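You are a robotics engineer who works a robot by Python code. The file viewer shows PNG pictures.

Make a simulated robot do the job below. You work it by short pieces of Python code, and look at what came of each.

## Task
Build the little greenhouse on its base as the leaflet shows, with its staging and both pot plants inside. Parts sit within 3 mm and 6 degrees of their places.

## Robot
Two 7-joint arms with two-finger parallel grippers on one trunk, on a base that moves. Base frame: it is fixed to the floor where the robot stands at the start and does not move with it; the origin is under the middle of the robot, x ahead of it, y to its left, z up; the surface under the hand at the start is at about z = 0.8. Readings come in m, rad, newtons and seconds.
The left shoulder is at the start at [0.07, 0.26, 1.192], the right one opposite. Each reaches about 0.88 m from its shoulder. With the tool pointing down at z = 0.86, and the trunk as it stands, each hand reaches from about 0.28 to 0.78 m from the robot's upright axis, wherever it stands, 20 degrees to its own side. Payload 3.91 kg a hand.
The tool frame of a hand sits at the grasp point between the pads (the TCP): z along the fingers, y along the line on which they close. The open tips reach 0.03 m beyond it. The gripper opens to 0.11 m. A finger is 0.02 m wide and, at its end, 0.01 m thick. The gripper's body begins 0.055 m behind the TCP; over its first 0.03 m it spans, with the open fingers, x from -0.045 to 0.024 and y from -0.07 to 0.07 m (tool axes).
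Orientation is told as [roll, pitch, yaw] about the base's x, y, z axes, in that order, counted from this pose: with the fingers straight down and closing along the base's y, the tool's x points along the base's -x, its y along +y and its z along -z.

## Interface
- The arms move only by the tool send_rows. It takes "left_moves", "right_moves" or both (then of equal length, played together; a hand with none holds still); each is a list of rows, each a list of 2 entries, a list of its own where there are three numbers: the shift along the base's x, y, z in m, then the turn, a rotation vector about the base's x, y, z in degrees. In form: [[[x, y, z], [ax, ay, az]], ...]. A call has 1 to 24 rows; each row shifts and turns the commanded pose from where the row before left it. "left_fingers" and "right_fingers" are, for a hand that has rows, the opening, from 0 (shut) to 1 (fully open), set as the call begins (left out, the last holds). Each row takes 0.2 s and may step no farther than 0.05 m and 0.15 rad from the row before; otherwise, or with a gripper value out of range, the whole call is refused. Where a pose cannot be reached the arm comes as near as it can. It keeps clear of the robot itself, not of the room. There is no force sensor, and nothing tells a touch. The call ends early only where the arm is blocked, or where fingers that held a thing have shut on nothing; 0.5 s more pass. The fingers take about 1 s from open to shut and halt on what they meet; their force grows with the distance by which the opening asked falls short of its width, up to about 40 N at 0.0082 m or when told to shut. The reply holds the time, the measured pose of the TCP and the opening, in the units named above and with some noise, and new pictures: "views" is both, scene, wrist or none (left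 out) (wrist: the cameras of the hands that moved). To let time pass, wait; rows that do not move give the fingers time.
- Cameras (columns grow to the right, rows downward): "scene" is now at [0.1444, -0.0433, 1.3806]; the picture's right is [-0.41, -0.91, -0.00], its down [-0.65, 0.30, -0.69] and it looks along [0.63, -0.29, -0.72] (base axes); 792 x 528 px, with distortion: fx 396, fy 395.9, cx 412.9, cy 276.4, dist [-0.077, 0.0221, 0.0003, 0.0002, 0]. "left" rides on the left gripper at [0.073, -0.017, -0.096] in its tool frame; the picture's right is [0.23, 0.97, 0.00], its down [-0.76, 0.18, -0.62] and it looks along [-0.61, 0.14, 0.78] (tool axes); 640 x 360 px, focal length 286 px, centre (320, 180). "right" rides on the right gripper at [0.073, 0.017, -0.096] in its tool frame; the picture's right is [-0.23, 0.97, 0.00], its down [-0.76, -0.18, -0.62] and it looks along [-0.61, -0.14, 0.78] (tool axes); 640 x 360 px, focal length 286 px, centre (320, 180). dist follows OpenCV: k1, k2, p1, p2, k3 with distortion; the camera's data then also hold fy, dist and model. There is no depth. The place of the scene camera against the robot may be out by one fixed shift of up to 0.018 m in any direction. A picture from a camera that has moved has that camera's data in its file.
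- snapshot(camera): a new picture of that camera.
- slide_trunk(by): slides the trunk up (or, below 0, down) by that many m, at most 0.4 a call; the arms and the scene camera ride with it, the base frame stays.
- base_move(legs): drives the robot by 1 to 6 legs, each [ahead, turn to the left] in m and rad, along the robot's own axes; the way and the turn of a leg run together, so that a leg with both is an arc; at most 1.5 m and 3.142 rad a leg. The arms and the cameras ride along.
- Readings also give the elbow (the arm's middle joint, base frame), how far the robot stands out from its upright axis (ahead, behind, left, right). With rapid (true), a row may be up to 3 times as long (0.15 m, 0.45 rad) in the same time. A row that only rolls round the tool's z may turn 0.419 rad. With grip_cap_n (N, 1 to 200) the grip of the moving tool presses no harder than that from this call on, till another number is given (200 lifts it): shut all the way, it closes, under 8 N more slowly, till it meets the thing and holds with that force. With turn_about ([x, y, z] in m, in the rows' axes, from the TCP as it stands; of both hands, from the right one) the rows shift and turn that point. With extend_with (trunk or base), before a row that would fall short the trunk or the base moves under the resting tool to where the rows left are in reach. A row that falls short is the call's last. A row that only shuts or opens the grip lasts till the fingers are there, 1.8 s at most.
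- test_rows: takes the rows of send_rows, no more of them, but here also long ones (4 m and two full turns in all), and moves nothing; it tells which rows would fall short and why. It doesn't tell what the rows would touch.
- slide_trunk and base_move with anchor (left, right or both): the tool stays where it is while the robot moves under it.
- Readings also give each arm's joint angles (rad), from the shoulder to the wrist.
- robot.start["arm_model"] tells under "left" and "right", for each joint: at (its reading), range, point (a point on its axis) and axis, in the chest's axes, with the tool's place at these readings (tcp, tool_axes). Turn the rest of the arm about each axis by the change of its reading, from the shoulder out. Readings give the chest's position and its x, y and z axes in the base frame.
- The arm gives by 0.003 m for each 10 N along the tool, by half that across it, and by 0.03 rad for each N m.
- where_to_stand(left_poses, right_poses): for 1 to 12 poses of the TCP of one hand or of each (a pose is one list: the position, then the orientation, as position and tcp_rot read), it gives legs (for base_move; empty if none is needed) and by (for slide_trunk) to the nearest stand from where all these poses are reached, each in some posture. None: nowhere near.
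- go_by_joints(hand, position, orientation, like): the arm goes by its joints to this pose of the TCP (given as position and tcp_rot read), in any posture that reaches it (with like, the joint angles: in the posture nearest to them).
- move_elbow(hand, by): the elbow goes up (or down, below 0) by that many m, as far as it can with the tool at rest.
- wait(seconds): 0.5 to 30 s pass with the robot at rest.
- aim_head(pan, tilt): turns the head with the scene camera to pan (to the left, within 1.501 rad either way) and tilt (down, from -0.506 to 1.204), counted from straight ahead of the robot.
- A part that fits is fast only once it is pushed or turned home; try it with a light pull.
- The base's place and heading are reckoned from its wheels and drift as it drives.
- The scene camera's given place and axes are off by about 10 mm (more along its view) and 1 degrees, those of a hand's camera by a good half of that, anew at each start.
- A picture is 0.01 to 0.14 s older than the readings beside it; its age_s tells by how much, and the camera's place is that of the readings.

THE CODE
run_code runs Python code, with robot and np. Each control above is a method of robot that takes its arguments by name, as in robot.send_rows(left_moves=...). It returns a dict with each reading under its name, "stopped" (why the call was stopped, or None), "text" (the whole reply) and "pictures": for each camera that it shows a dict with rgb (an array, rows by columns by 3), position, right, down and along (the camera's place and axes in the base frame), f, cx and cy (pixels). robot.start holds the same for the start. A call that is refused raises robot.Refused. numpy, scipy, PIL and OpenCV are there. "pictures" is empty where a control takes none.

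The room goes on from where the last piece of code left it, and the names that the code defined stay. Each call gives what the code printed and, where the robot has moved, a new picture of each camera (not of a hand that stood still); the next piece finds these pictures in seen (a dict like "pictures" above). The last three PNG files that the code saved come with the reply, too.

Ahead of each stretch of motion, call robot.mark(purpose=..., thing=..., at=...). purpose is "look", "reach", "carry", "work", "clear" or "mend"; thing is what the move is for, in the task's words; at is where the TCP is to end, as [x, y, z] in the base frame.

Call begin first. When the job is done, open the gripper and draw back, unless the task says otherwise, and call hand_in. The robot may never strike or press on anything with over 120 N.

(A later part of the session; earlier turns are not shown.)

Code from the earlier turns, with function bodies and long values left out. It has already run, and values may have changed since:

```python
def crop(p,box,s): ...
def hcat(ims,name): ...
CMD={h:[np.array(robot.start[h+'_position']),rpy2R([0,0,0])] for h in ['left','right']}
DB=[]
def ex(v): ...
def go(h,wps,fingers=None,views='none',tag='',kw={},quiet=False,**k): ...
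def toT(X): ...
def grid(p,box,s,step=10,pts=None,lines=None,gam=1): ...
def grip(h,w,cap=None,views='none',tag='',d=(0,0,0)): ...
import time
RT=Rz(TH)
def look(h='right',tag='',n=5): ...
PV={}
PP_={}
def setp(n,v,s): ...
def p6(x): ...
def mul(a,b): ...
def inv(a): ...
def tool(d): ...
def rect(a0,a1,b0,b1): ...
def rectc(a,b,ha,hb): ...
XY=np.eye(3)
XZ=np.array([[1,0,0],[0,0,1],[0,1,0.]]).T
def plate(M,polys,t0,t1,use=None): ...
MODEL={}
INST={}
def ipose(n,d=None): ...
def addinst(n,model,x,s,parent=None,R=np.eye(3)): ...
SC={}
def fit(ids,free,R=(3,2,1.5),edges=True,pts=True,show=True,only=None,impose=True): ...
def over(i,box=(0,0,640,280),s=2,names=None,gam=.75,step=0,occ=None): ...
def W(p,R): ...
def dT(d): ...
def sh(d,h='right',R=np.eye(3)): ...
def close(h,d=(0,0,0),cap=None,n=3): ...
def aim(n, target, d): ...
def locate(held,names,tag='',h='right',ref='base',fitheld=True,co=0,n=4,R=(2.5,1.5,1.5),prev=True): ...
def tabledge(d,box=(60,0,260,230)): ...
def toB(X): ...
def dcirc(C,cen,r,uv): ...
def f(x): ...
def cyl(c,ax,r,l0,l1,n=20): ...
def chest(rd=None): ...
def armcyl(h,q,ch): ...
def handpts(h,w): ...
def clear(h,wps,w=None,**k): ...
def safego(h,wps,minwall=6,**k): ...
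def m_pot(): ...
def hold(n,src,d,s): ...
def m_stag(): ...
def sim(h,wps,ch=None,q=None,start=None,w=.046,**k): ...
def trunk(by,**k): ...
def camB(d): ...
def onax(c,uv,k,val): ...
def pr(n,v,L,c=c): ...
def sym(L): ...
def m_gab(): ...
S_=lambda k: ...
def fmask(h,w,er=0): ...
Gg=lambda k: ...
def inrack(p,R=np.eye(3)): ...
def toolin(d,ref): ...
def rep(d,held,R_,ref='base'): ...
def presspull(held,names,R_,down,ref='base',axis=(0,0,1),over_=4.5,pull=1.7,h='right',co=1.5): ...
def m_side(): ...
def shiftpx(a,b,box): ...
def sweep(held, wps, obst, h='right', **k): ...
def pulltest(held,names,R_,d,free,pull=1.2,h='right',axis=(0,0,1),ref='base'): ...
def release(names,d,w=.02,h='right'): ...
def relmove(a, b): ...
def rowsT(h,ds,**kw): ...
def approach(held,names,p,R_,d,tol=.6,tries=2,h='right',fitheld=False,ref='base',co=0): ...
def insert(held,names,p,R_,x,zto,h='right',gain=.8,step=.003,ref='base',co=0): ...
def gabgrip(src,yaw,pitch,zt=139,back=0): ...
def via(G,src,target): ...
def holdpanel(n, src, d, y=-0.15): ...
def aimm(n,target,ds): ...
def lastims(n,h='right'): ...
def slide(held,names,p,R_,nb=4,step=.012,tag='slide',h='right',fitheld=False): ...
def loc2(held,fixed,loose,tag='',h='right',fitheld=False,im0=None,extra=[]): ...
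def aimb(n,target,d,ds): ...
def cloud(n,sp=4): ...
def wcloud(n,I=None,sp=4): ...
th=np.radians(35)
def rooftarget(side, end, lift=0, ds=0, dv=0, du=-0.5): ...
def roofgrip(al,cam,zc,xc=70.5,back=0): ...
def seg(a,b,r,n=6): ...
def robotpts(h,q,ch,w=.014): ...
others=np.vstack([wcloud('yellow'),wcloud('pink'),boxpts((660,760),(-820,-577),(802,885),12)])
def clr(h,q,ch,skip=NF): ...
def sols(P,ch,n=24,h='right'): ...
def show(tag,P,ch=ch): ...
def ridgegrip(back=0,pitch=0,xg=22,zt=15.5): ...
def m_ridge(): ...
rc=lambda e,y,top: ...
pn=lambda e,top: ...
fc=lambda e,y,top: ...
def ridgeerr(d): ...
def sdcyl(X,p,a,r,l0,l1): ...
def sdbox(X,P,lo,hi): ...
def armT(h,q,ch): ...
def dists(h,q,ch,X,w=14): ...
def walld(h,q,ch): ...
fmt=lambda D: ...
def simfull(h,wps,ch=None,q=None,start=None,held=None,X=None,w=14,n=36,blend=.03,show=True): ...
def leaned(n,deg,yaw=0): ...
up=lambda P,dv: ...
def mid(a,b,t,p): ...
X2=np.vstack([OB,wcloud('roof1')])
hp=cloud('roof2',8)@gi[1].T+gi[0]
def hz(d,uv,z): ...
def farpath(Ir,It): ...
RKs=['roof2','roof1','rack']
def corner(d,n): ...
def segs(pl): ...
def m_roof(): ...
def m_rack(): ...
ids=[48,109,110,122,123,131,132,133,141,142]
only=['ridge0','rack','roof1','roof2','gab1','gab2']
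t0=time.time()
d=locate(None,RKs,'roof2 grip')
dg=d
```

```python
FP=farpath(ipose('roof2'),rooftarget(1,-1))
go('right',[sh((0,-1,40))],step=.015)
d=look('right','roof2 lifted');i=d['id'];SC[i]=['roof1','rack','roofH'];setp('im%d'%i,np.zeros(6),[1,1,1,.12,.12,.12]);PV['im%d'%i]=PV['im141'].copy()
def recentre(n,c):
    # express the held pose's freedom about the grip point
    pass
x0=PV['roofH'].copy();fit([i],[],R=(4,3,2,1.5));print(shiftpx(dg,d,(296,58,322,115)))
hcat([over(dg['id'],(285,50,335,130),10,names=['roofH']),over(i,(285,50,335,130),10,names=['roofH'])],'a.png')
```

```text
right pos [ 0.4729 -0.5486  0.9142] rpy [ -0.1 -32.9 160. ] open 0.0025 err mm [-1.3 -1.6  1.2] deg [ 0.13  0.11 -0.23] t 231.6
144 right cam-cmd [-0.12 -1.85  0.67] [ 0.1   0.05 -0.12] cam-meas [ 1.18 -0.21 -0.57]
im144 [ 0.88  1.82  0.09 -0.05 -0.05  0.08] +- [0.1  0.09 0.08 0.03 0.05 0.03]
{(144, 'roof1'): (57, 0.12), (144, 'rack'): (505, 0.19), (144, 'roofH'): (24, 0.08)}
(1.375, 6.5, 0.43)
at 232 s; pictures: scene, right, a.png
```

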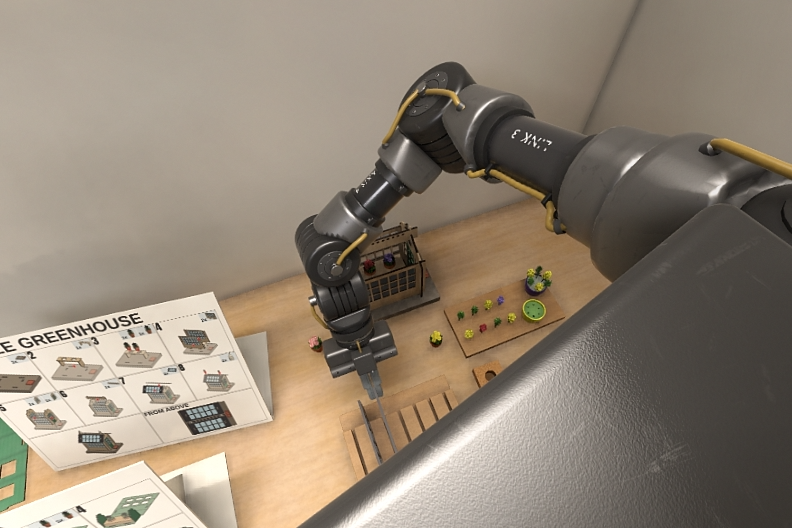

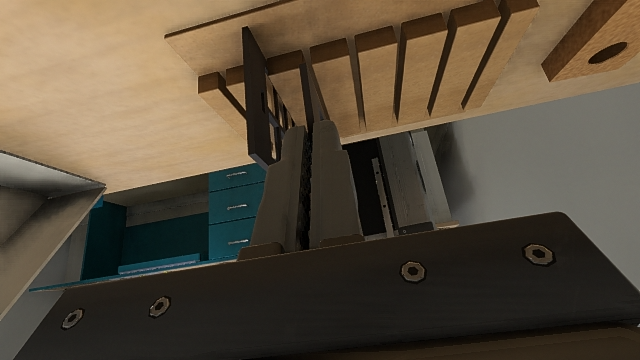

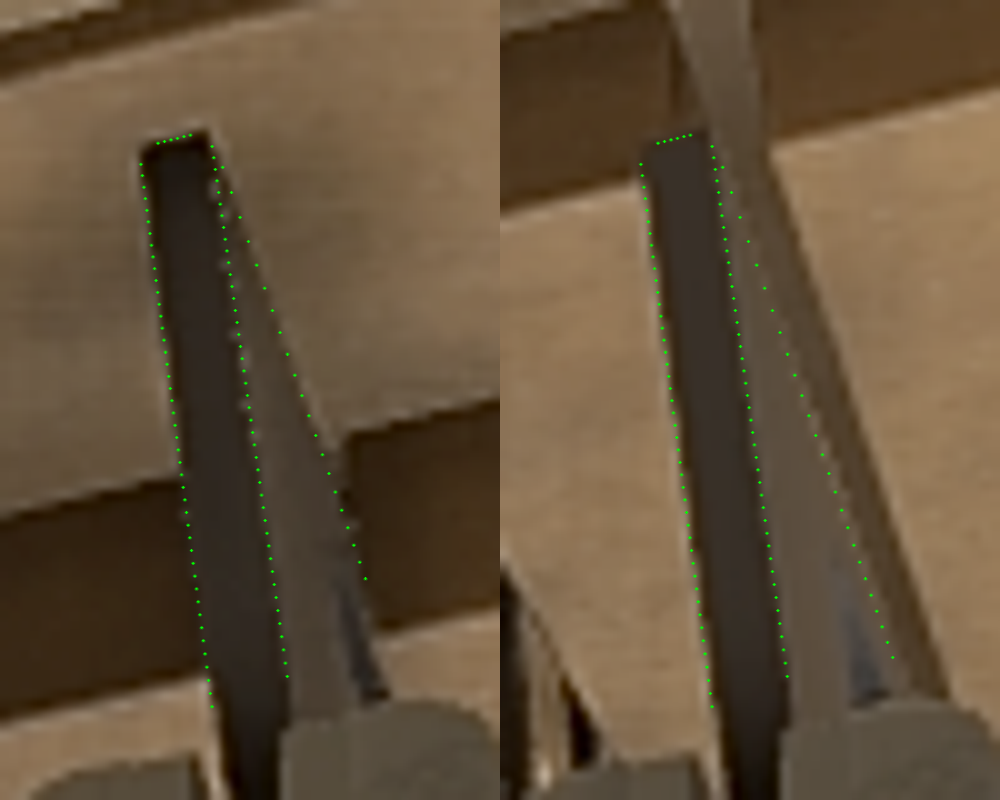

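```python
def pivoted(n,c):
    P=p6(PV[n]);P=(P[0],P[1]@INST[n][2]);gc=P[1]@np.array(c,float)+P[0]
    addinst('gripF','roof',np.r_[gc,0,0,0],[.08,.15,.08,.7,.1,.7],'tool',P[1]);addinst(n,INST[n][0],np.r_[-np.array(c,float),0,0,0],[.01]*6,'gripF',np.eye(3))
pivoted('roofH',[78.5,0,10]);gF0=PV['gripF'].copy()
w2=[aim('roofH',P,d) for P in FP[1:-2]]+[aimb('roofH',P,d,[DB[k] for k in(112,115,135)]) for P in(up(rooftarget(1,-1,15),(0,0,24)),rooftarget(1,-1,15))]
q,A=simfull('right',w2,None,None,None,hp,X2,4,blend=.025);print('   held',A['held'][::2].round())
assert A['right'].min()>38 and A['held'][:-3].min()>15
safego('right',w2,blend=.025,step=.032,astep=.11,fingers=0)
FX=['gabD','gabP','sideF','sideN','ridge','base']
d=loc2('roofH',FX,[],'roofF pre-place',im0=[.5,.3,0,0,0,0])
over(d['id'],(0,0,640,280),2).save('a.png')
```

```text
fing 2@100 body 38@100 cam 27@2 j7 91@0 j6 99@0 j5 110@0 fore 146@0 wall 51@100 right 47@75 leaf 149@0 table 80@0 marg 23@66 ik -0@0 q2 20@0 held 6@100 heldwall 28@100 [ 0.85  1.08 -1.9   1.82  0.53 -0.34 -0.06]
   held [26. 25. 24. 25. 37. 48. 54. 62. 63. 63. 56. 49. 46. 35. 24. 36. 41. 23.  6.]
clear: wall 54 (end 54) leaflet 149 rightwall 48 table 80 ikerr 0.0 q [ 0.85  1.08 -1.9   1.82  0.53 -0.34 -0.06]
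18 every row is in reach
right pos [ 0.6483 -0.8143  0.9875] rpy [-59.5 -18.3  98.1] open 0.0025 err mm [ 0.2 -1.2  4.6] deg [0.07 0.07 0.09] t 236.1
q [0.846, 1.091, -1.878, 1.833, 0.506, -0.34, -0.056] chest z 1.418
145 right cam-cmd [ 2.12 -0.51  2.93] [0.05 0.03 0.2 ] cam-meas [ 1.89  0.73 -1.71]
tool [ 871.77 -570.08  987.36] bias [ 2.16 -0.11  4.5 ] im [ 1.56  0.99 -0.14 -0.04 -0.2   0.07]
at 236 s; pictures: scene, right, a.png
```

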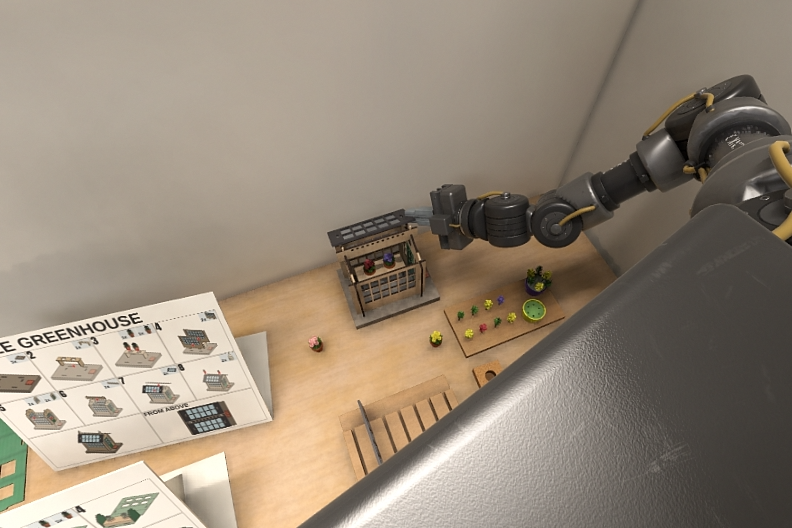

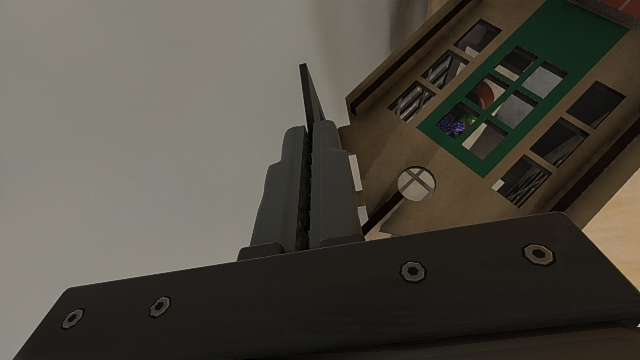

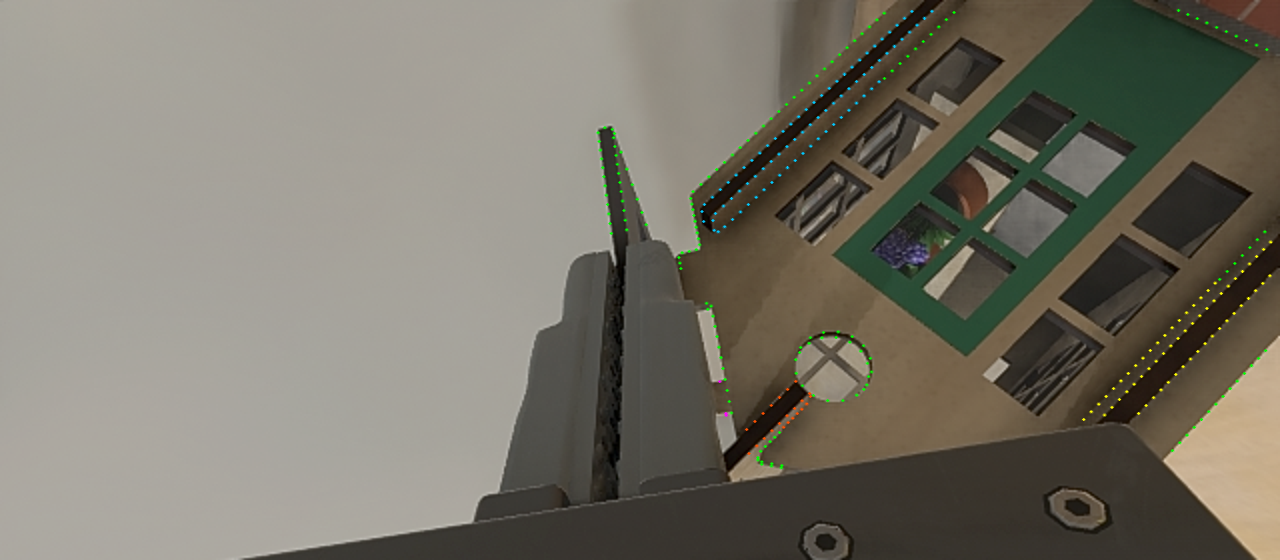

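```python
def rooferr(d,side,n='roofH',show=True):
    # slot centre (underside) minus tab root, as (down-slope, along v, normal)
    B=ipose('base');dn=B[1]@np.array([side*np.cos(th),0,-np.sin(th)]);nn=B[1]@np.array([side*np.sin(th),0,np.cos(th)]);M=np.c_[dn,B[1][:,1],nn];I=ipose(n,d);o=[]
    hw,He,t_,s_=PV['ggab'][:4];t_=np.radians(t_)
    for gname,e in(('gabD',1),('gabP',-1)):
        G_=ipose(gname);tab=G_[1]@np.array([-side*s_*np.cos(t_),0,He+hw*np.tan(t_)-s_*np.sin(t_)])+G_[0];sl=I[1]@np.array([e*PV['gside'][2],0,0])+I[0]-2*nn;o.append((sl-tab)@M)
    o=np.array(o)
    if show:print('near slot (down,v,normal)',o[0].round(2),'far slot',o[1].round(2),'slope err %.2f'%np.degrees(np.arcsin(I[1][:,2]@nn)))
    return o,M
fit([d['id']],['gripF'],R=(3,2,1.5));rooferr(d,1)
hcat([over(d['id'],(285,50,385,150),8),grid(d,(285,50,385,150),8,0,gam=.6)],'a.png')
s=look('scene','roof view',10);crop(s['rgb'],(320,195,440,290),10).save('b.png')
```

```text
gripF [-4.72 -0.02 24.08 -0.04 -0.    0.04] +- [0.08 0.12 0.08 0.16 0.1  0.26]
im145 [ 1.56  1.   -0.14 -0.04 -0.2   0.07] +- [0.06 0.14 0.06 0.09 0.04 0.08]
{(145, 'gabD'): (117, 0.22), (145, 'gabP'): (1, 0.21), (145, 'sideF'): (82, 0.21), (145, 'sideN'): (60, 0.14), (145, 'ridge'): (22, 0.22), (145, 'roofH'): (29, 0.09)}
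near slot (down,v,normal) [-0.28  0.82 17.09] far slot [-0.75  0.47 17.23] slope err 0.03
at 236 s; pictures: a.png, b.png
```

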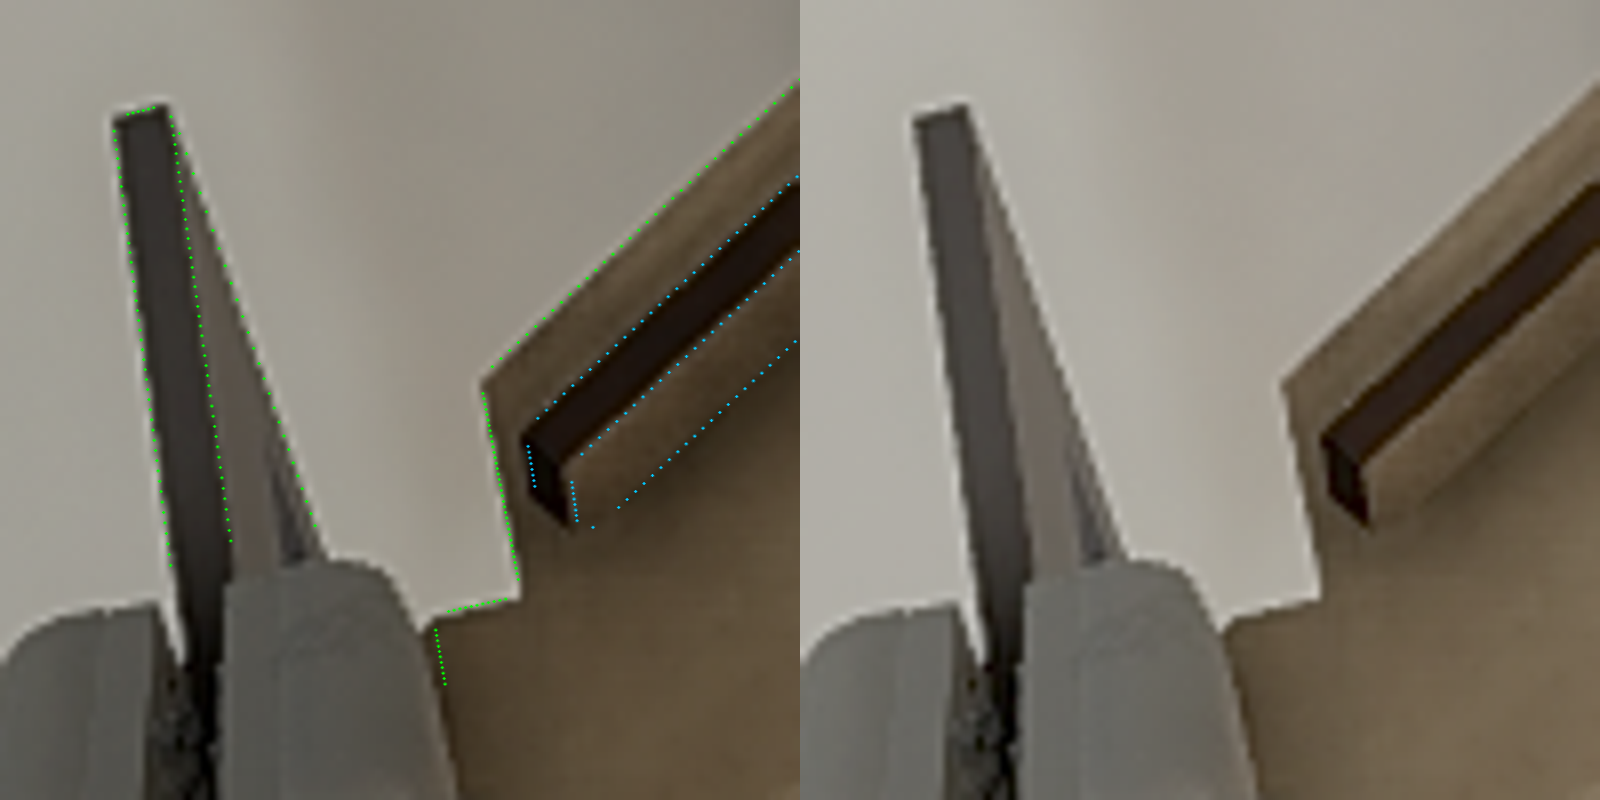

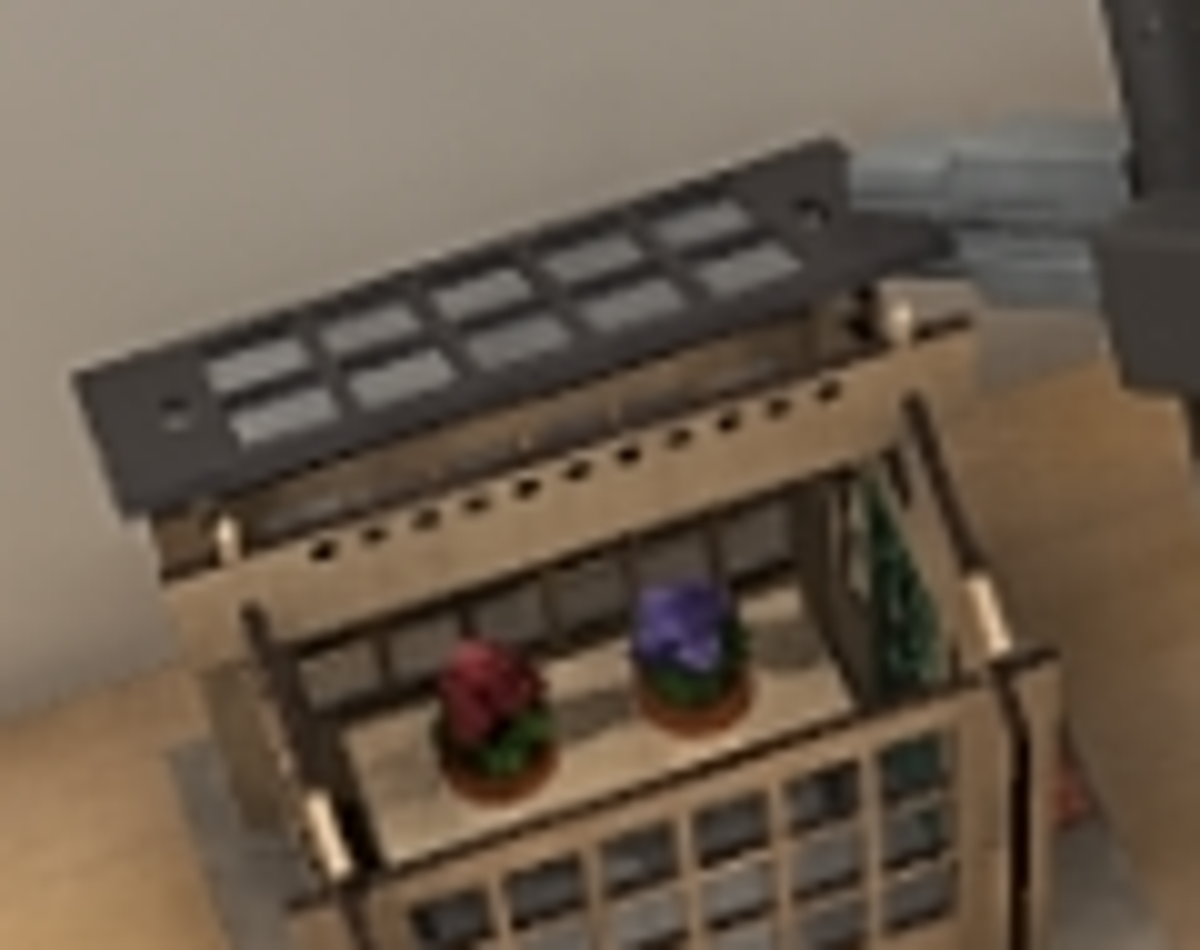

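```python
def roofmove(d,side,nto,gain=1.,rows=2,first=False,rot=True):
    o,M=rooferr(d,side,show=False);e=np.r_[-o[:,:2].mean(0)*gain,0];dn=nto-o[:,2].mean()
    # small turn that levels the two slots, about the panel's middle
    L=np.array([0,131.2,0]);wv=M@np.cross(L,-(o[1]-o[0])*[1,0,1])/131.2**2*np.sign(np.linalg.det(M))*gain*(1 if rot else 0);Rq=ex(wv);c=ipose('roofH',d)[0];dp_=Rq@(tool(d)[0]-c)-(tool(d)[0]-c)
    a=sh(M@(e+[0,0,-.7])+dp_,'right',Rq);b=sh(M@(e+[0,0,dn])+dp_,'right',Rq)
    go('right',[a,b] if first else [b],n=rows,blend=.0005,quiet=True)
    d=loc2('roofH',FX,[],'roof',im0=PV['im%d'%d['id']]);return d,rooferr(d,side)[0]
d,o=roofmove(d,1,8.5,.7,3)
```

```text
147 right cam-cmd [ 0.46 -1.56  0.84] [ 0.16 -0.    0.3 ] cam-meas [-0.02 -0.16 -1.21]
tool [ 866.46 -569.83  978.43] bias [1.68 0.39 2.68] im [ 0.78  1.57  0.63 -0.18 -0.14 -0.05]
near slot (down,v,normal) [0.57 0.84 6.68] far slot [0.5  0.49 6.72] slope err 0.09
at 237 s; pictures: scene, right
```

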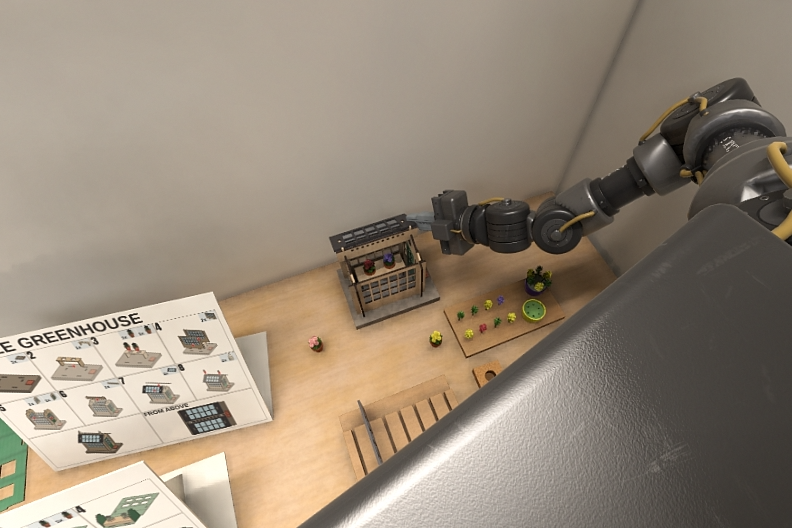

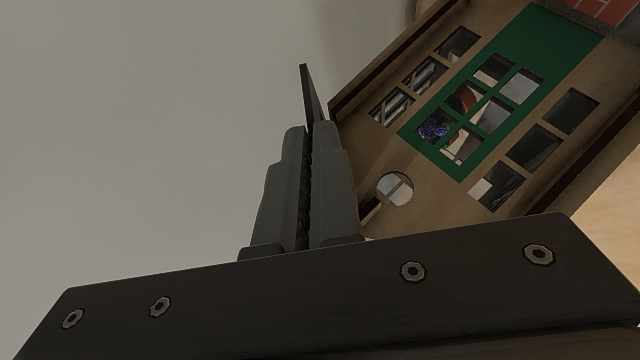

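```python
robot.mark(purpose='work',thing='roof panel',at=[float(x) for x in aim('roofH',rooftarget(1,-1),d)[0]])
d,o=roofmove(d,1,2.0,.9,3,first=True,rot=False)
fit([d['id']],['gripF'],R=(3,2,1.5));rooferr(d,1)
s=look('scene','roof view',10);crop(s['rgb'],(320,195,440,290),10).save('b.png')
hcat([over(d['id'],(285,50,385,150),7),grid(d,(285,50,385,150),7,0,gam=.6)],'a.png')
```

```text
148 right cam-cmd [ 2.7  -1.69  2.37] [0.14 0.   0.34] cam-meas [ 0.91  1.7  -0.24]
tool [ 865.44 -571.09  974.68] bias [ 3.77 -0.36  2.49] im [ 1.01  2.3  -0.12 -0.01  0.01  0.3 ]
near slot (down,v,normal) [ 1.69 -0.24  2.9 ] far slot [ 0.64 -0.59  2.66] slope err 0.24
gripF [-4.72 -0.03 24.08 -0.03 -0.    0.05] +- [0.08 0.12 0.08 0.21 0.1  0.33]
im148 [ 1.01  2.3  -0.13 -0.01  0.01  0.31] +- [0.09 0.13 0.11 0.08 0.05 0.1 ]
{(148, 'gabD'): (106, 0.62), (148, 'sideF'): (81, 0.12), (148, 'sideN'): (73, 0.16), (148, 'ridge'): (5, 1.08), (148, 'base'): (1, 0.32), (148, 'roofH'): (27, 0.09)}
near slot (down,v,normal) [ 1.69 -0.24  2.9 ] far slot [ 0.61 -0.59  2.68] slope err 0.23
at 238 s; pictures: scene, right, b.png, a.png
```

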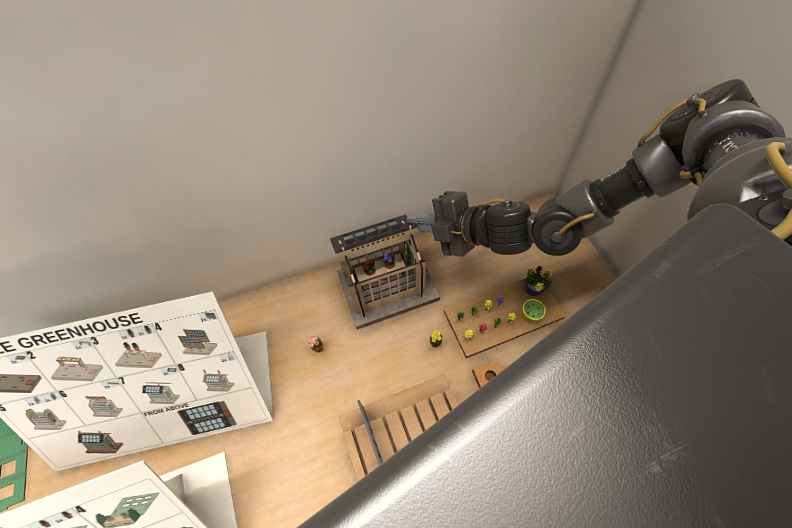

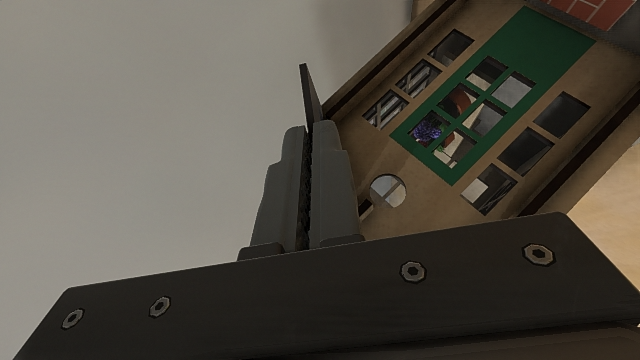

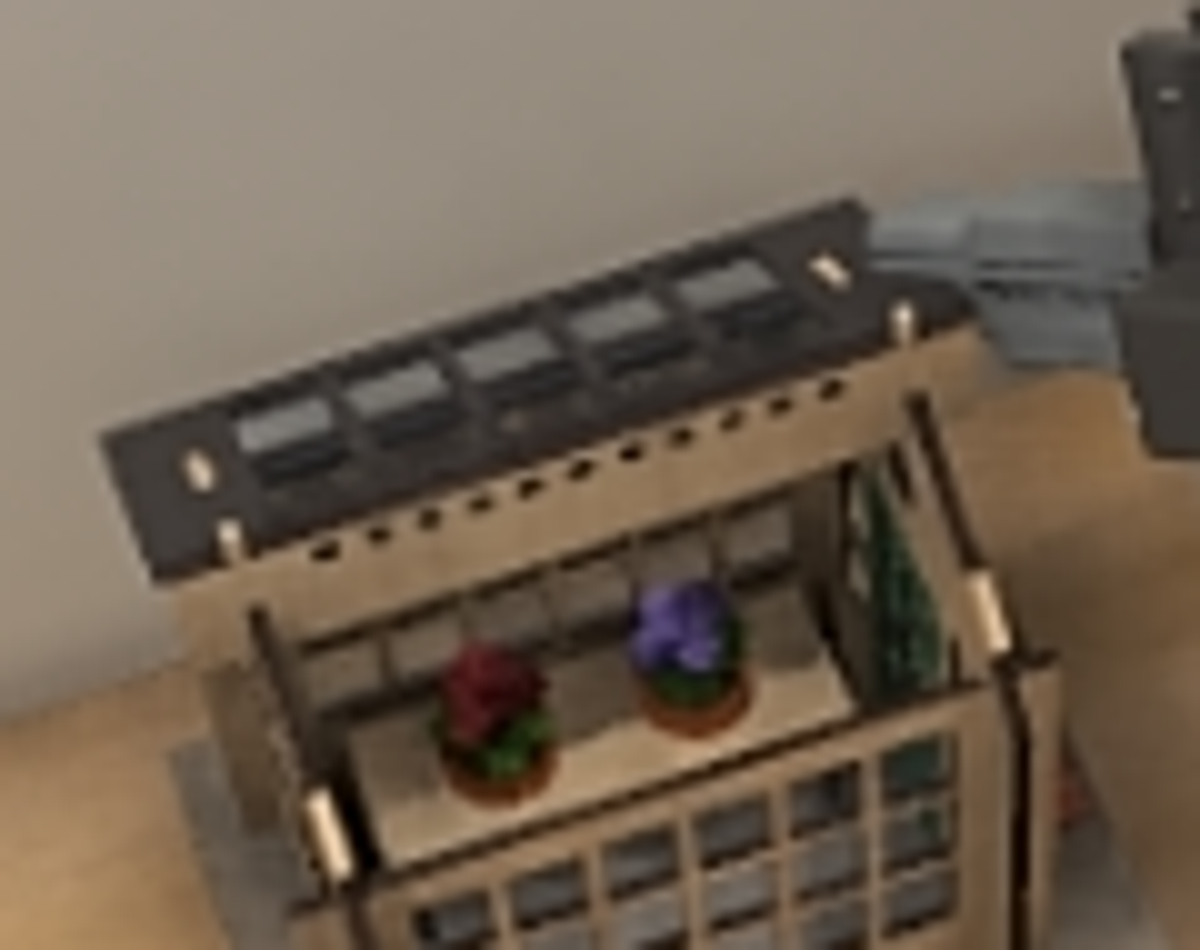

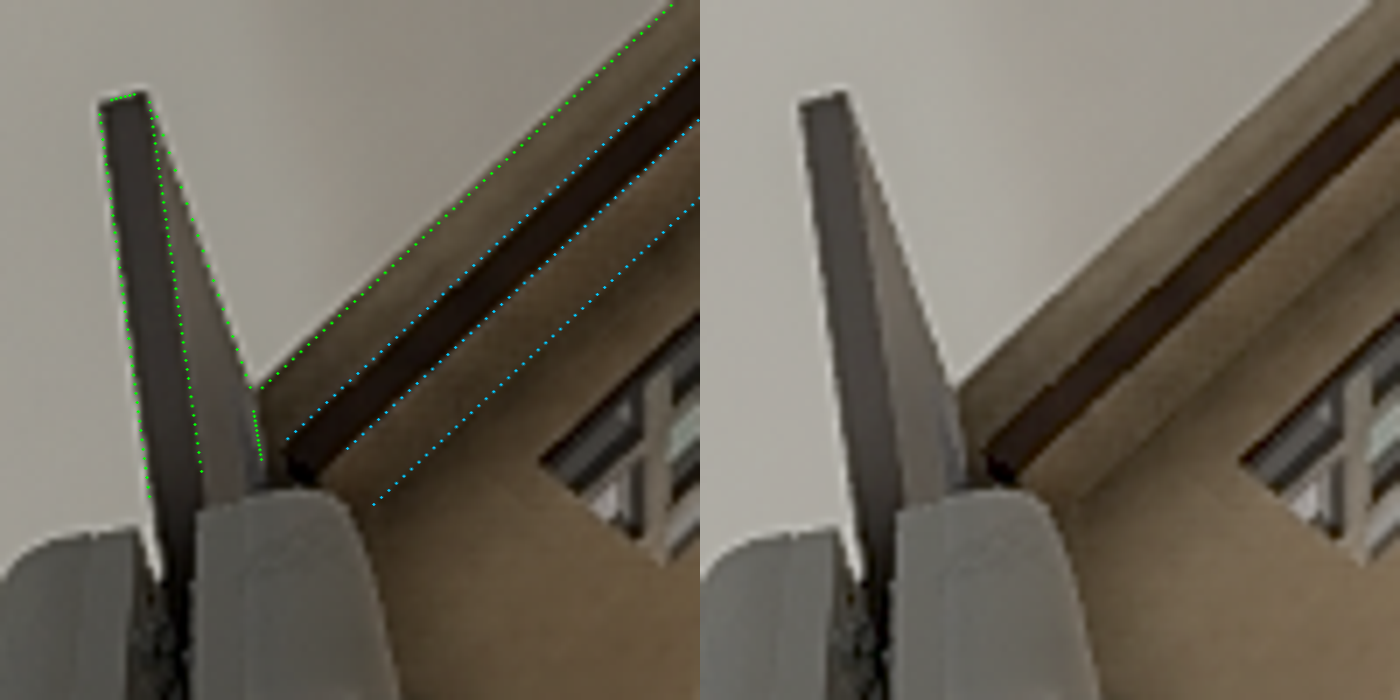

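```python
o,M=rooferr(d,1,show=False)
rowsT('right',[M@[-.6,.2,-1.6],M@[-.2,0,-1.5],M@[0,0,-1.3],(0,0,0)])
dp=loc2('roofH',FX,[],'roofF press',im0=PV['im147']);svg={n:PV[n].copy() for n in('gabD','gabP','sideF','sideN','ridge')}
fit([dp['id']],['gripF'],R=(3,2,1.5));rooferr(dp,1)
s=look('scene','roof view',10);crop(s['rgb'],(320,195,440,290),10).save('b.png')
over(dp['id'],(280,0,640,240),4).save('a.png')
```

```text
right pos [ 0.6396 -0.8135  0.9718] rpy [-59.8 -18.4  98.2] open 0.0025 err mm [ 2.2 -3.5  2.8] deg [ 0.28 -0.29  0.19] t 239.0
150 right cam-cmd [ 2.84 -3.07  1.1 ] [ 0.35 -0.26  0.24] cam-meas [ 0.62  0.38 -1.66]
tool [ 863.4  -570.71  971.69] bias [ 4.9  -0.26  2.65] im [ 1.71  2.33 -0.11 -0.06  0.14  0.23]
gripF [-4.72 -0.02 24.08  0.02 -0.    0.17] +- [0.08 0.12 0.08 0.21 0.1  0.33]
im150 [ 1.71  2.33 -0.1  -0.06  0.14  0.24] +- [0.08 0.12 0.14 0.07 0.04 0.1 ]
{(150, 'gabD'): (100, 0.37), (150, 'sideF'): (80, 0.14), (150, 'sideN'): (79, 0.14), (150, 'ridge'): (2, 0.63), (150, 'base'): (3, 0.48), (150, 'roofH'): (27, 0.07)}
near slot (down,v,normal) [ 1.73  0.08 -0.52] far slot [ 0.74 -0.28  0.13] slope err 0.17
at 239 s; pictures: scene, b.png, a.png
```

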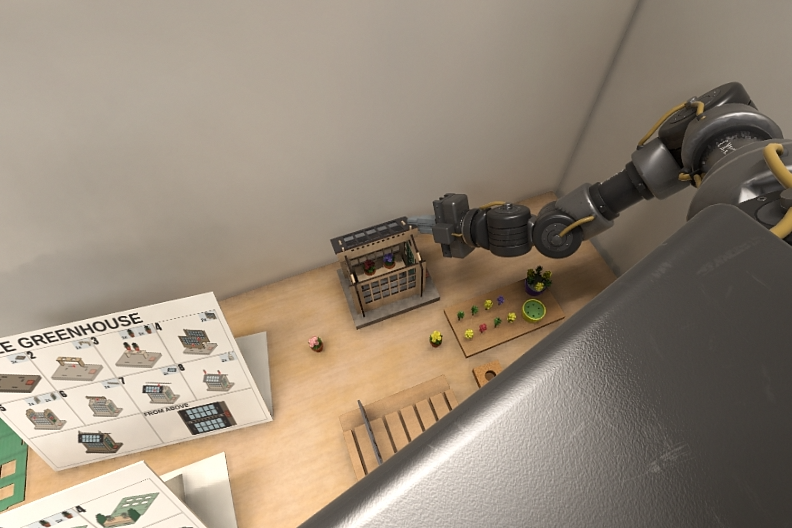

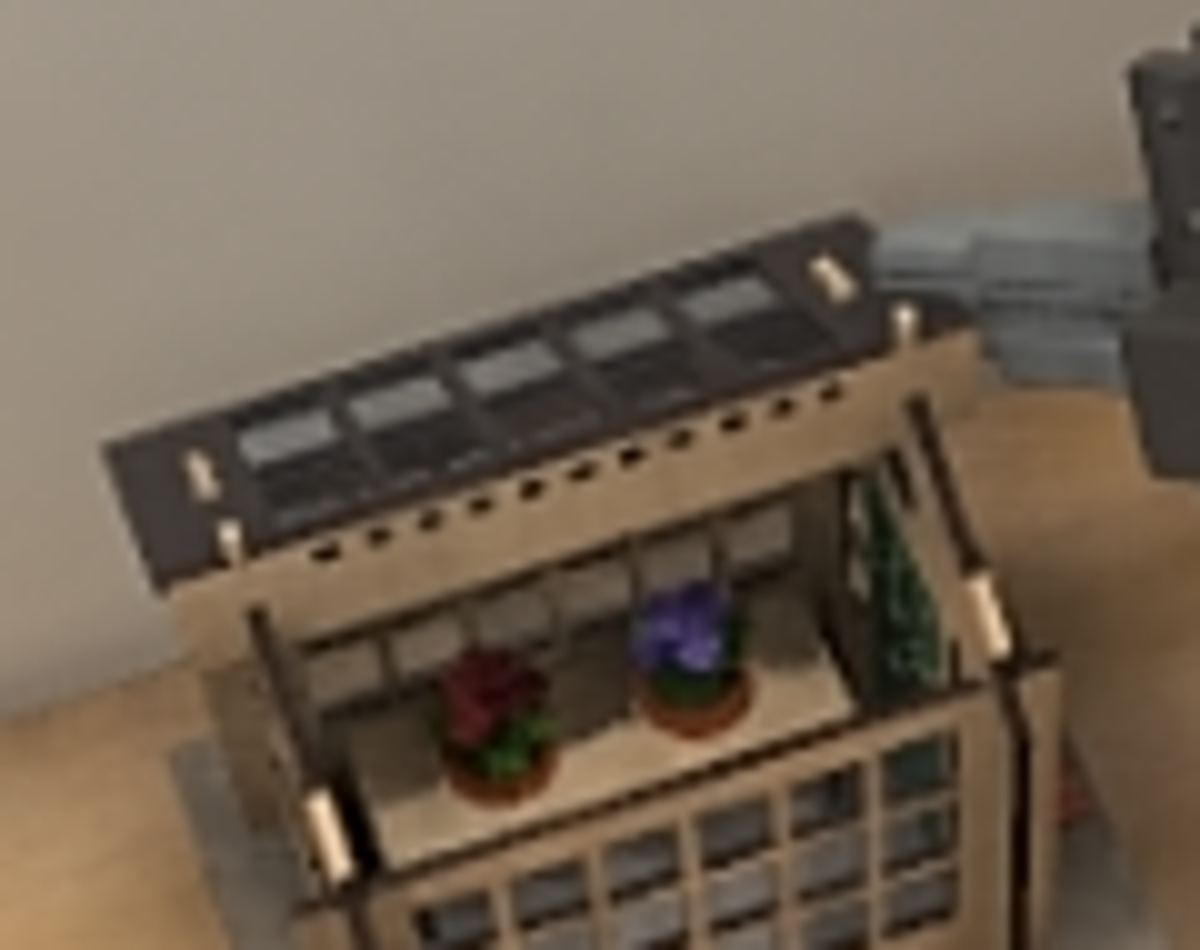

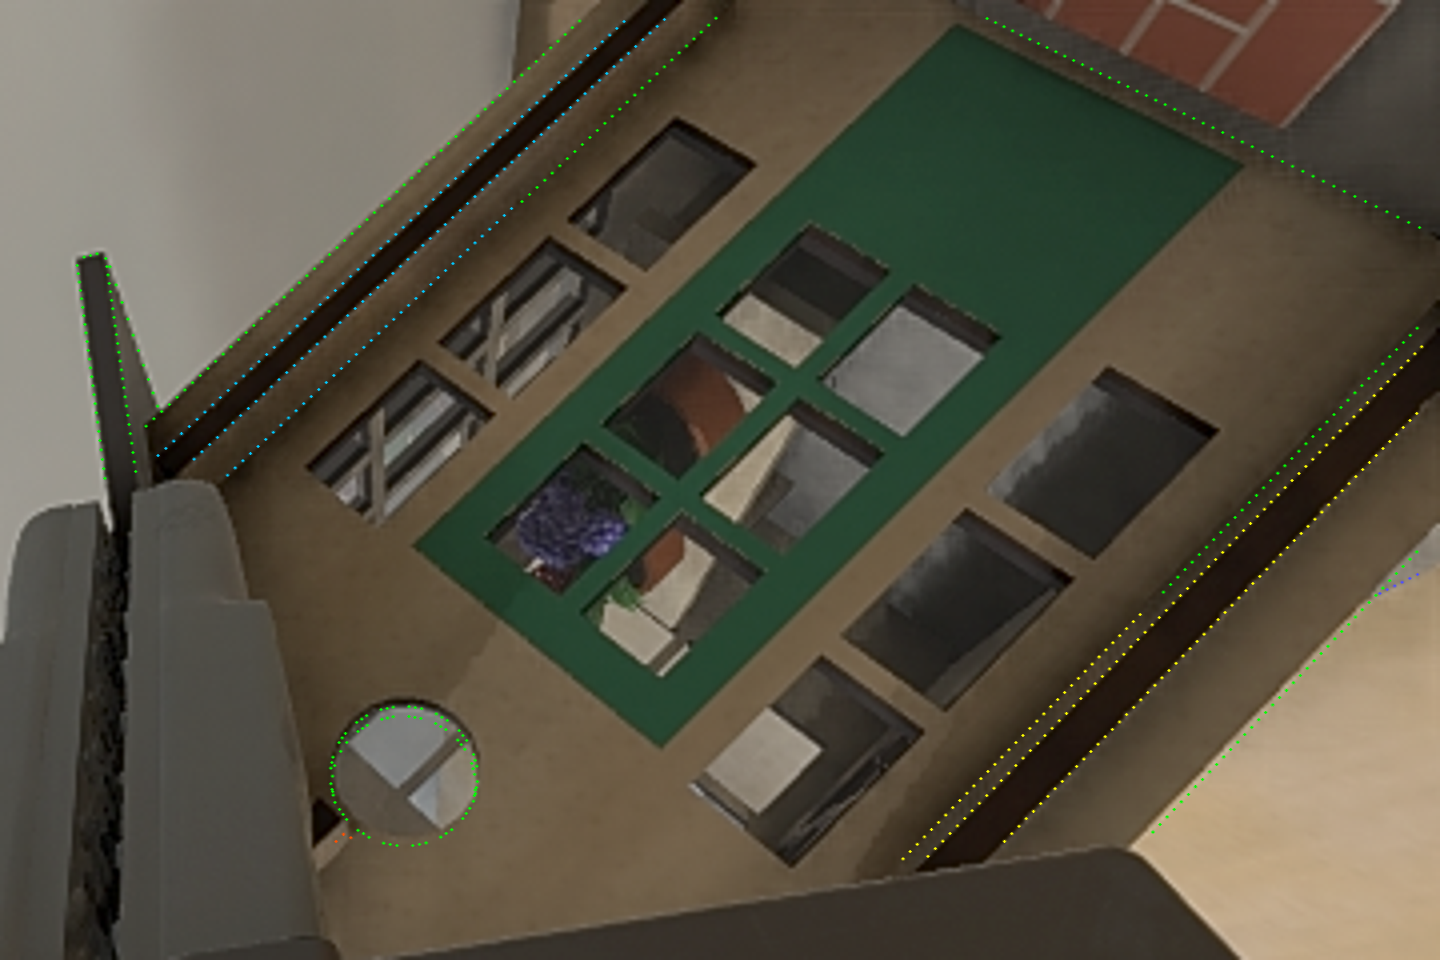

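```python
def fingclr(Tl,w,names):
    return {n:round(min(min(sdbox(wcloud(n,sp=2),Tl,(-10,min(s_*w/2,s_*(w/2+t_)),z0),(10,max(s_*w/2,s_*(w/2+t_)),z1)) for t_,z0,z1 in((11.5,8,30),(15.5,-56,8))) for s_ in(1,-1)),1) for n in names}
print(fingclr(tool(dp),14,['gabD','sideF','ridge']),fingclr(up(tool(dp),(-2.5,0,-.5)),14,['gabD','sideF','ridge']))
robot.mark(purpose='clear',thing='roof panel',at=[float(x) for x in CMD['right'][0]+dT((0,-25,5))])
grip('right',.013,d=dT(M@[.3,-.3,.8]))
addinst('roofF','roof',np.r_[mul(inv(ipose('base')),rooftarget(1,-1))[0],0,0,0],[.7,.5,.7,.3,.5,.3],'base',mul(inv(ipose('base')),rooftarget(1,-1))[1])
d=loc2(None,FX,['roofF'],'roofF released',im0=PV['im147']);rooferr(d,1,'roofF')
s=look('scene','roof view',10);crop(s['rgb'],(320,195,440,290),10).save('b.png')
over(d['id'],(280,0,640,240),4).save('a.png')
```

```text
{'gabD': np.float64(3.2), 'sideF': np.float64(10.7), 'ridge': np.float64(9.1)} {'gabD': np.float64(3.2), 'sideF': np.float64(12.5), 'ridge': np.float64(8.2)}
right pos [ 0.6396 -0.8134  0.9713] rpy [-59.4 -18.   98.1] open 0.0128 err mm [ 1.7 -2.8  1.8] deg [-0.12  0.04  0.2 ] t 239.8
152 right cam-cmd [ 1.38 -1.98  0.34] [-0.06  0.05  0.27] cam-meas [-0.28  0.86 -1.44]
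tool [ 863.32 -570.71  971.27] bias [4.12 0.05 1.75] im [ 1.66  2.23 -0.03 -0.02  0.16  0.26] ('roofF', [40.67, -0.08, 136.13, -0.06, 0.06, 0.05])
near slot (down,v,normal) [ 0.5   0.2  -0.53] far slot [ 0.31 -0.15 -0.79] slope err 0.06
at 240 s; pictures: scene, right, b.png, a.png
```

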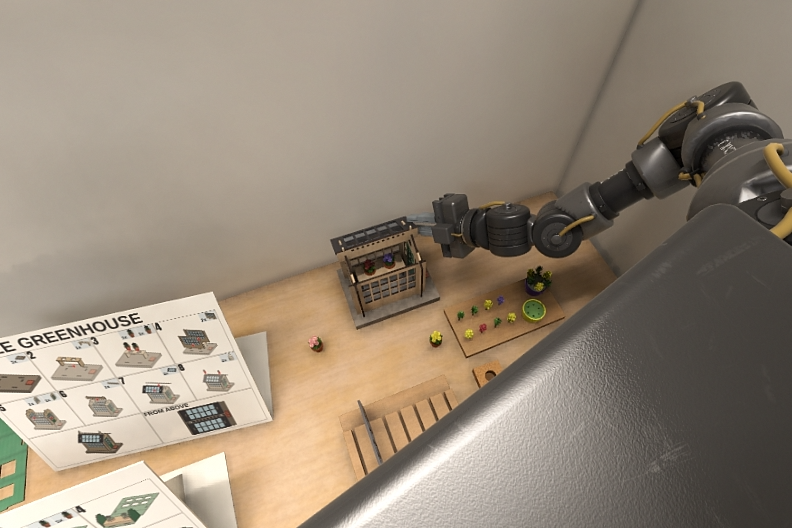

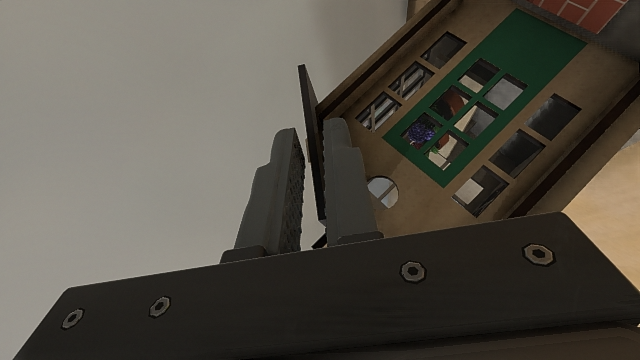

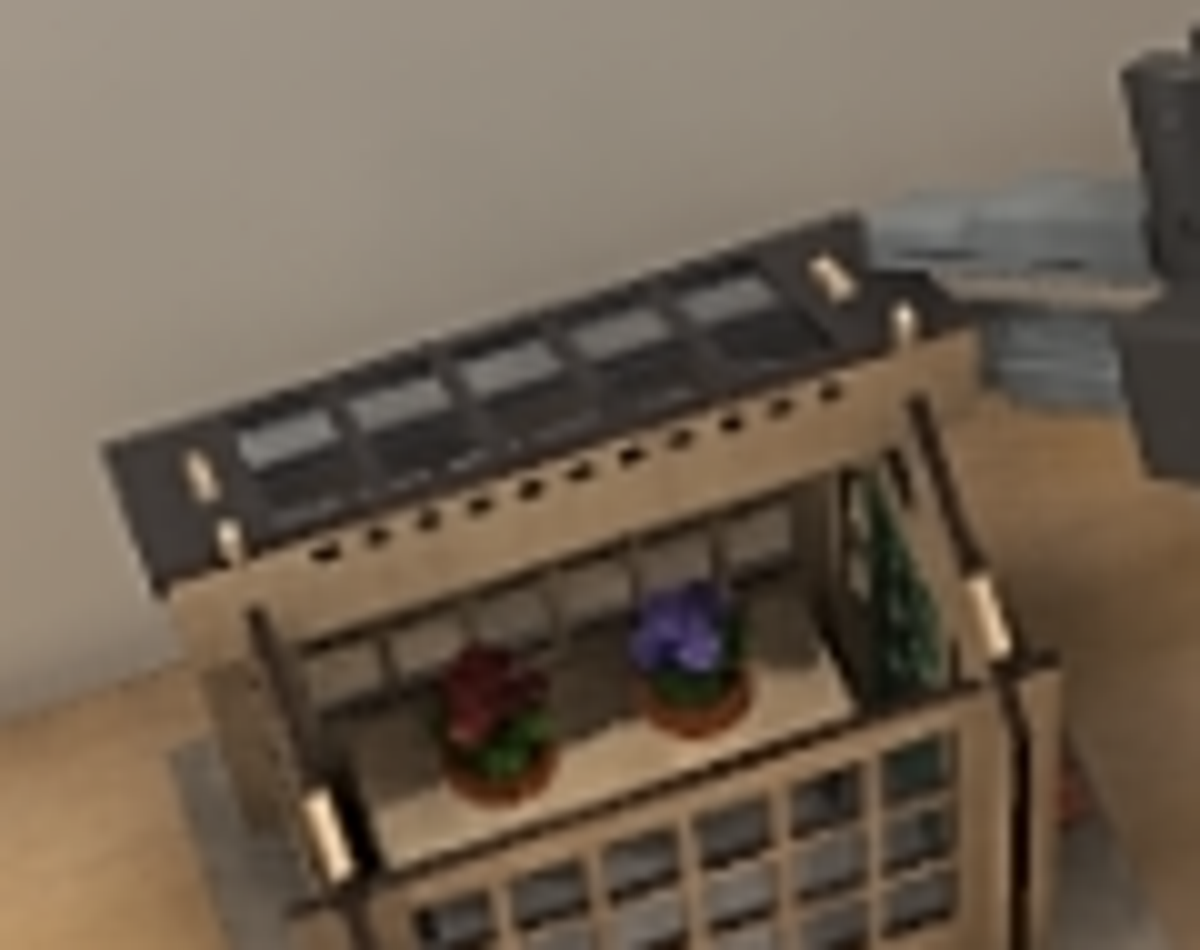

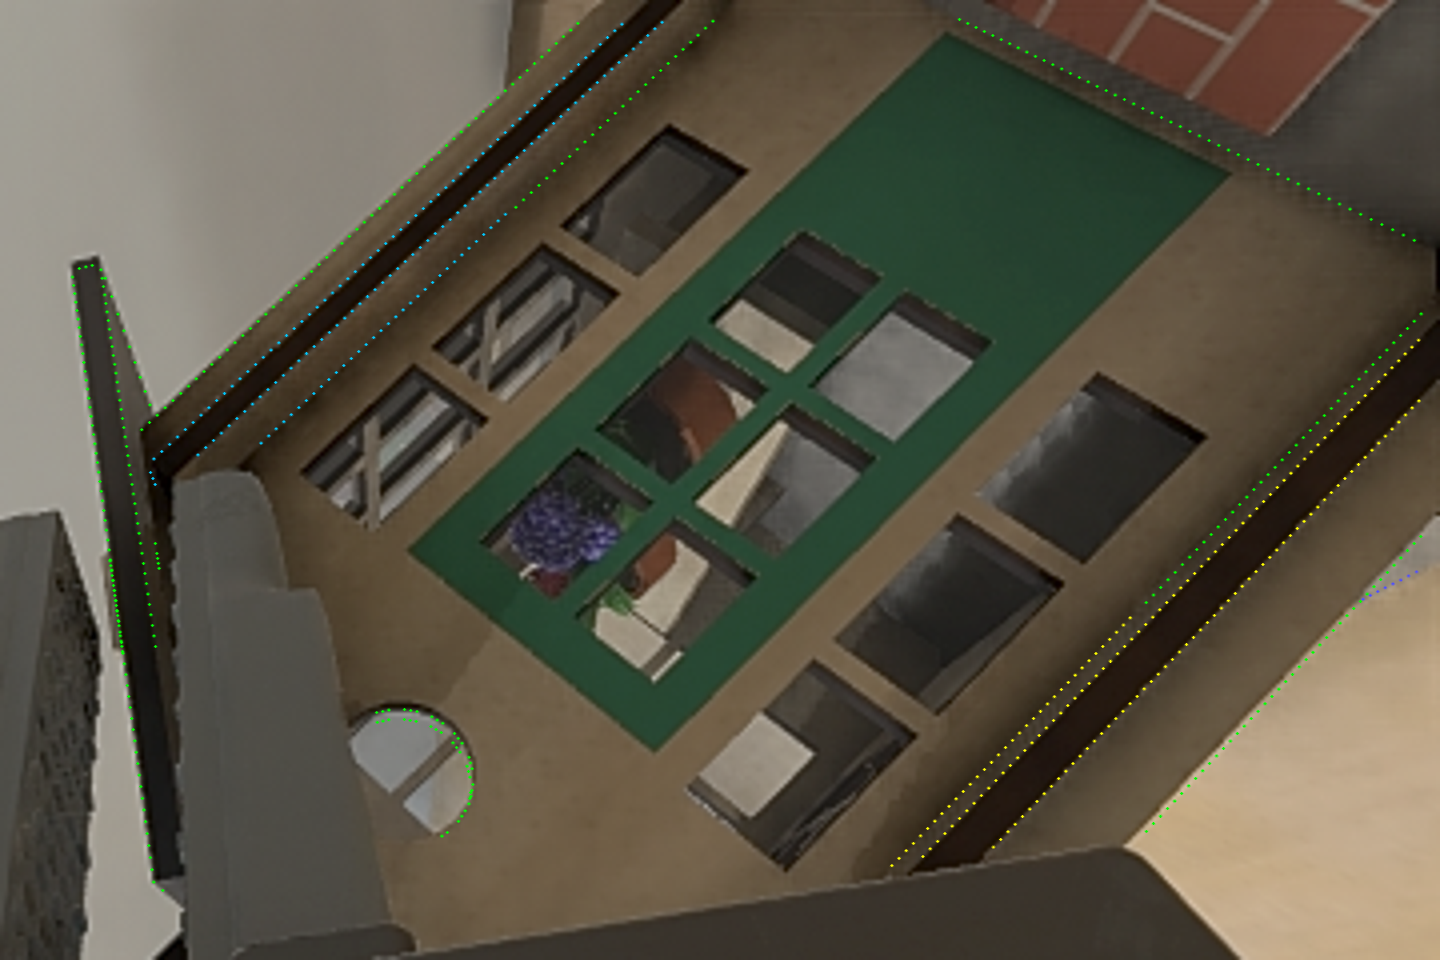

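```python
house=np.vstack([wcloud(n) for n in('base','sideF','sideN','gabD','gabP','ridge','roofF')]);OB=np.vstack([house,others])
cur=(toT(CMD['right'][0])*1000,RT.T@CMD['right'][1])
g=roofgrip(63,-1,14,71);Gp=mul(leaned('roof1',3,2.5),g);Gt=mul(rooftarget(-1,-1),g);gi=inv(g);heldP=cloud('roof1',8)@gi[1].T+gi[0]
Bv=ipose('base')[1][:,1]
wA=[W(*up(cur,-24*Bv)),W(*mid(cur,Gp,.12,(815,-598,1000))),W(*mid(cur,Gp,.55,(715,-490,1040))),W(*up(Gp,(0,0,148)))]
q,A=simfull('right',wA,blend=.015);print(A['marg'][::2].round(),A['fing'][::2].round(),A['cam'][::2].round(),A['right'][::2].round())
c=chest();c=(c[0]+[0,0,-.10],c[1])
q,A=simfull('right',[W(*Gp)],c,q,W(*up(Gp,(0,0,48))))
def nearpath(Ir,It): return [up(Ir,(0,0,60)),mid(Ir,It,.25,(575,-420,1000)),mid(Ir,It,.8,(700,-465,1010)),rooftarget(-1,-1,45),rooftarget(-1,-1,14)]
wB=[W(*mul(P,g)) for P in nearpath(leaned('roof1',3,2.5),rooftarget(-1,-1))]+[W(*Gt)]
q,A=simfull('right',wB,c,q,W(*Gp),heldP,OB,4);print(A['held'][::2].round(),A['j6'][::2].round(),A['cam'][::2].round(),A['wall'][::2].round())
```

```text
fing 1@0 body 34@0 cam 36@88 j7 90@91 j6 83@97 j5 112@94 fore 169@100 wall 61@0 right 34@16 leaf 88@100 table 135@0 marg 36@100 ik -0@0 q2 4@100 [ 1.37  0.04 -2.2   1.34 -0.98  1.03 -0.03]
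[65. 63. 60. 55. 52. 50. 49. 48. 48. 49. 51. 55. 57. 56. 55. 53. 49. 44. 36.] [  1.  13.  15.  15.  18.  27.  38.  53.  72.  86. 100. 111. 117. 122. 126. 129. 134. 139. 148.] [ 77.  85. 101. 114. 123. 131. 116. 102.  89.  78.  69.  58.  46.  47.  44.  45.  36.  40.  48.] [ 73.  53.  40.  34.  36.  42.  50.  61.  75.  92. 113. 141. 173. 209. 247. 289. 334. 372. 394.]
   fing 76@100 body 41@100 cam 15@100 j7 34@100 j6 17@100 j5 35@100 fore 53@100 wall 106@0 right 394@0 leaf 90@0 table 20@100 marg 25@100 ik -0@0 q2 -4@100 [ 1.29 -0.04 -2.31  1.17 -0.94  1.08 -0.1 ]
   fing 3@100 body 11@58 cam -4@36 j7 6@44 j6 2@19 j5 25@16 fore 53@0 wall 14@100 right 84@91 leaf 92@5 table 20@0 marg 25@0 ik -0@33 q2 -4@0 held 1@100 heldwall 117@100 [ 1.01  1.01 -1.49  1.3  -0.88  1.12  1.24]
[148. 148. 150. 145. 125. 114. 109. 106. 104. 103. 101.  96.  93.  86.  76.  65.  52.  27.   1.] [ 17.  26.  14.   4.   3.  22.  19.  16.  16.  23.  36.  53.  73.  94. 114. 131. 137. 137. 126.] [15. 30. 13. -2.  0. -0. -0.  4. 22. 38. 56. 65. 69. 74. 81. 86. 91. 90. 64.] [110. 106.  94.  77.  61.  49.  40.  35.  30.  26.  26.  27.  31.  36.  41.  44.  41.  34.  14.]
at 240 s; pictures: none, as the robot has not moved
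```

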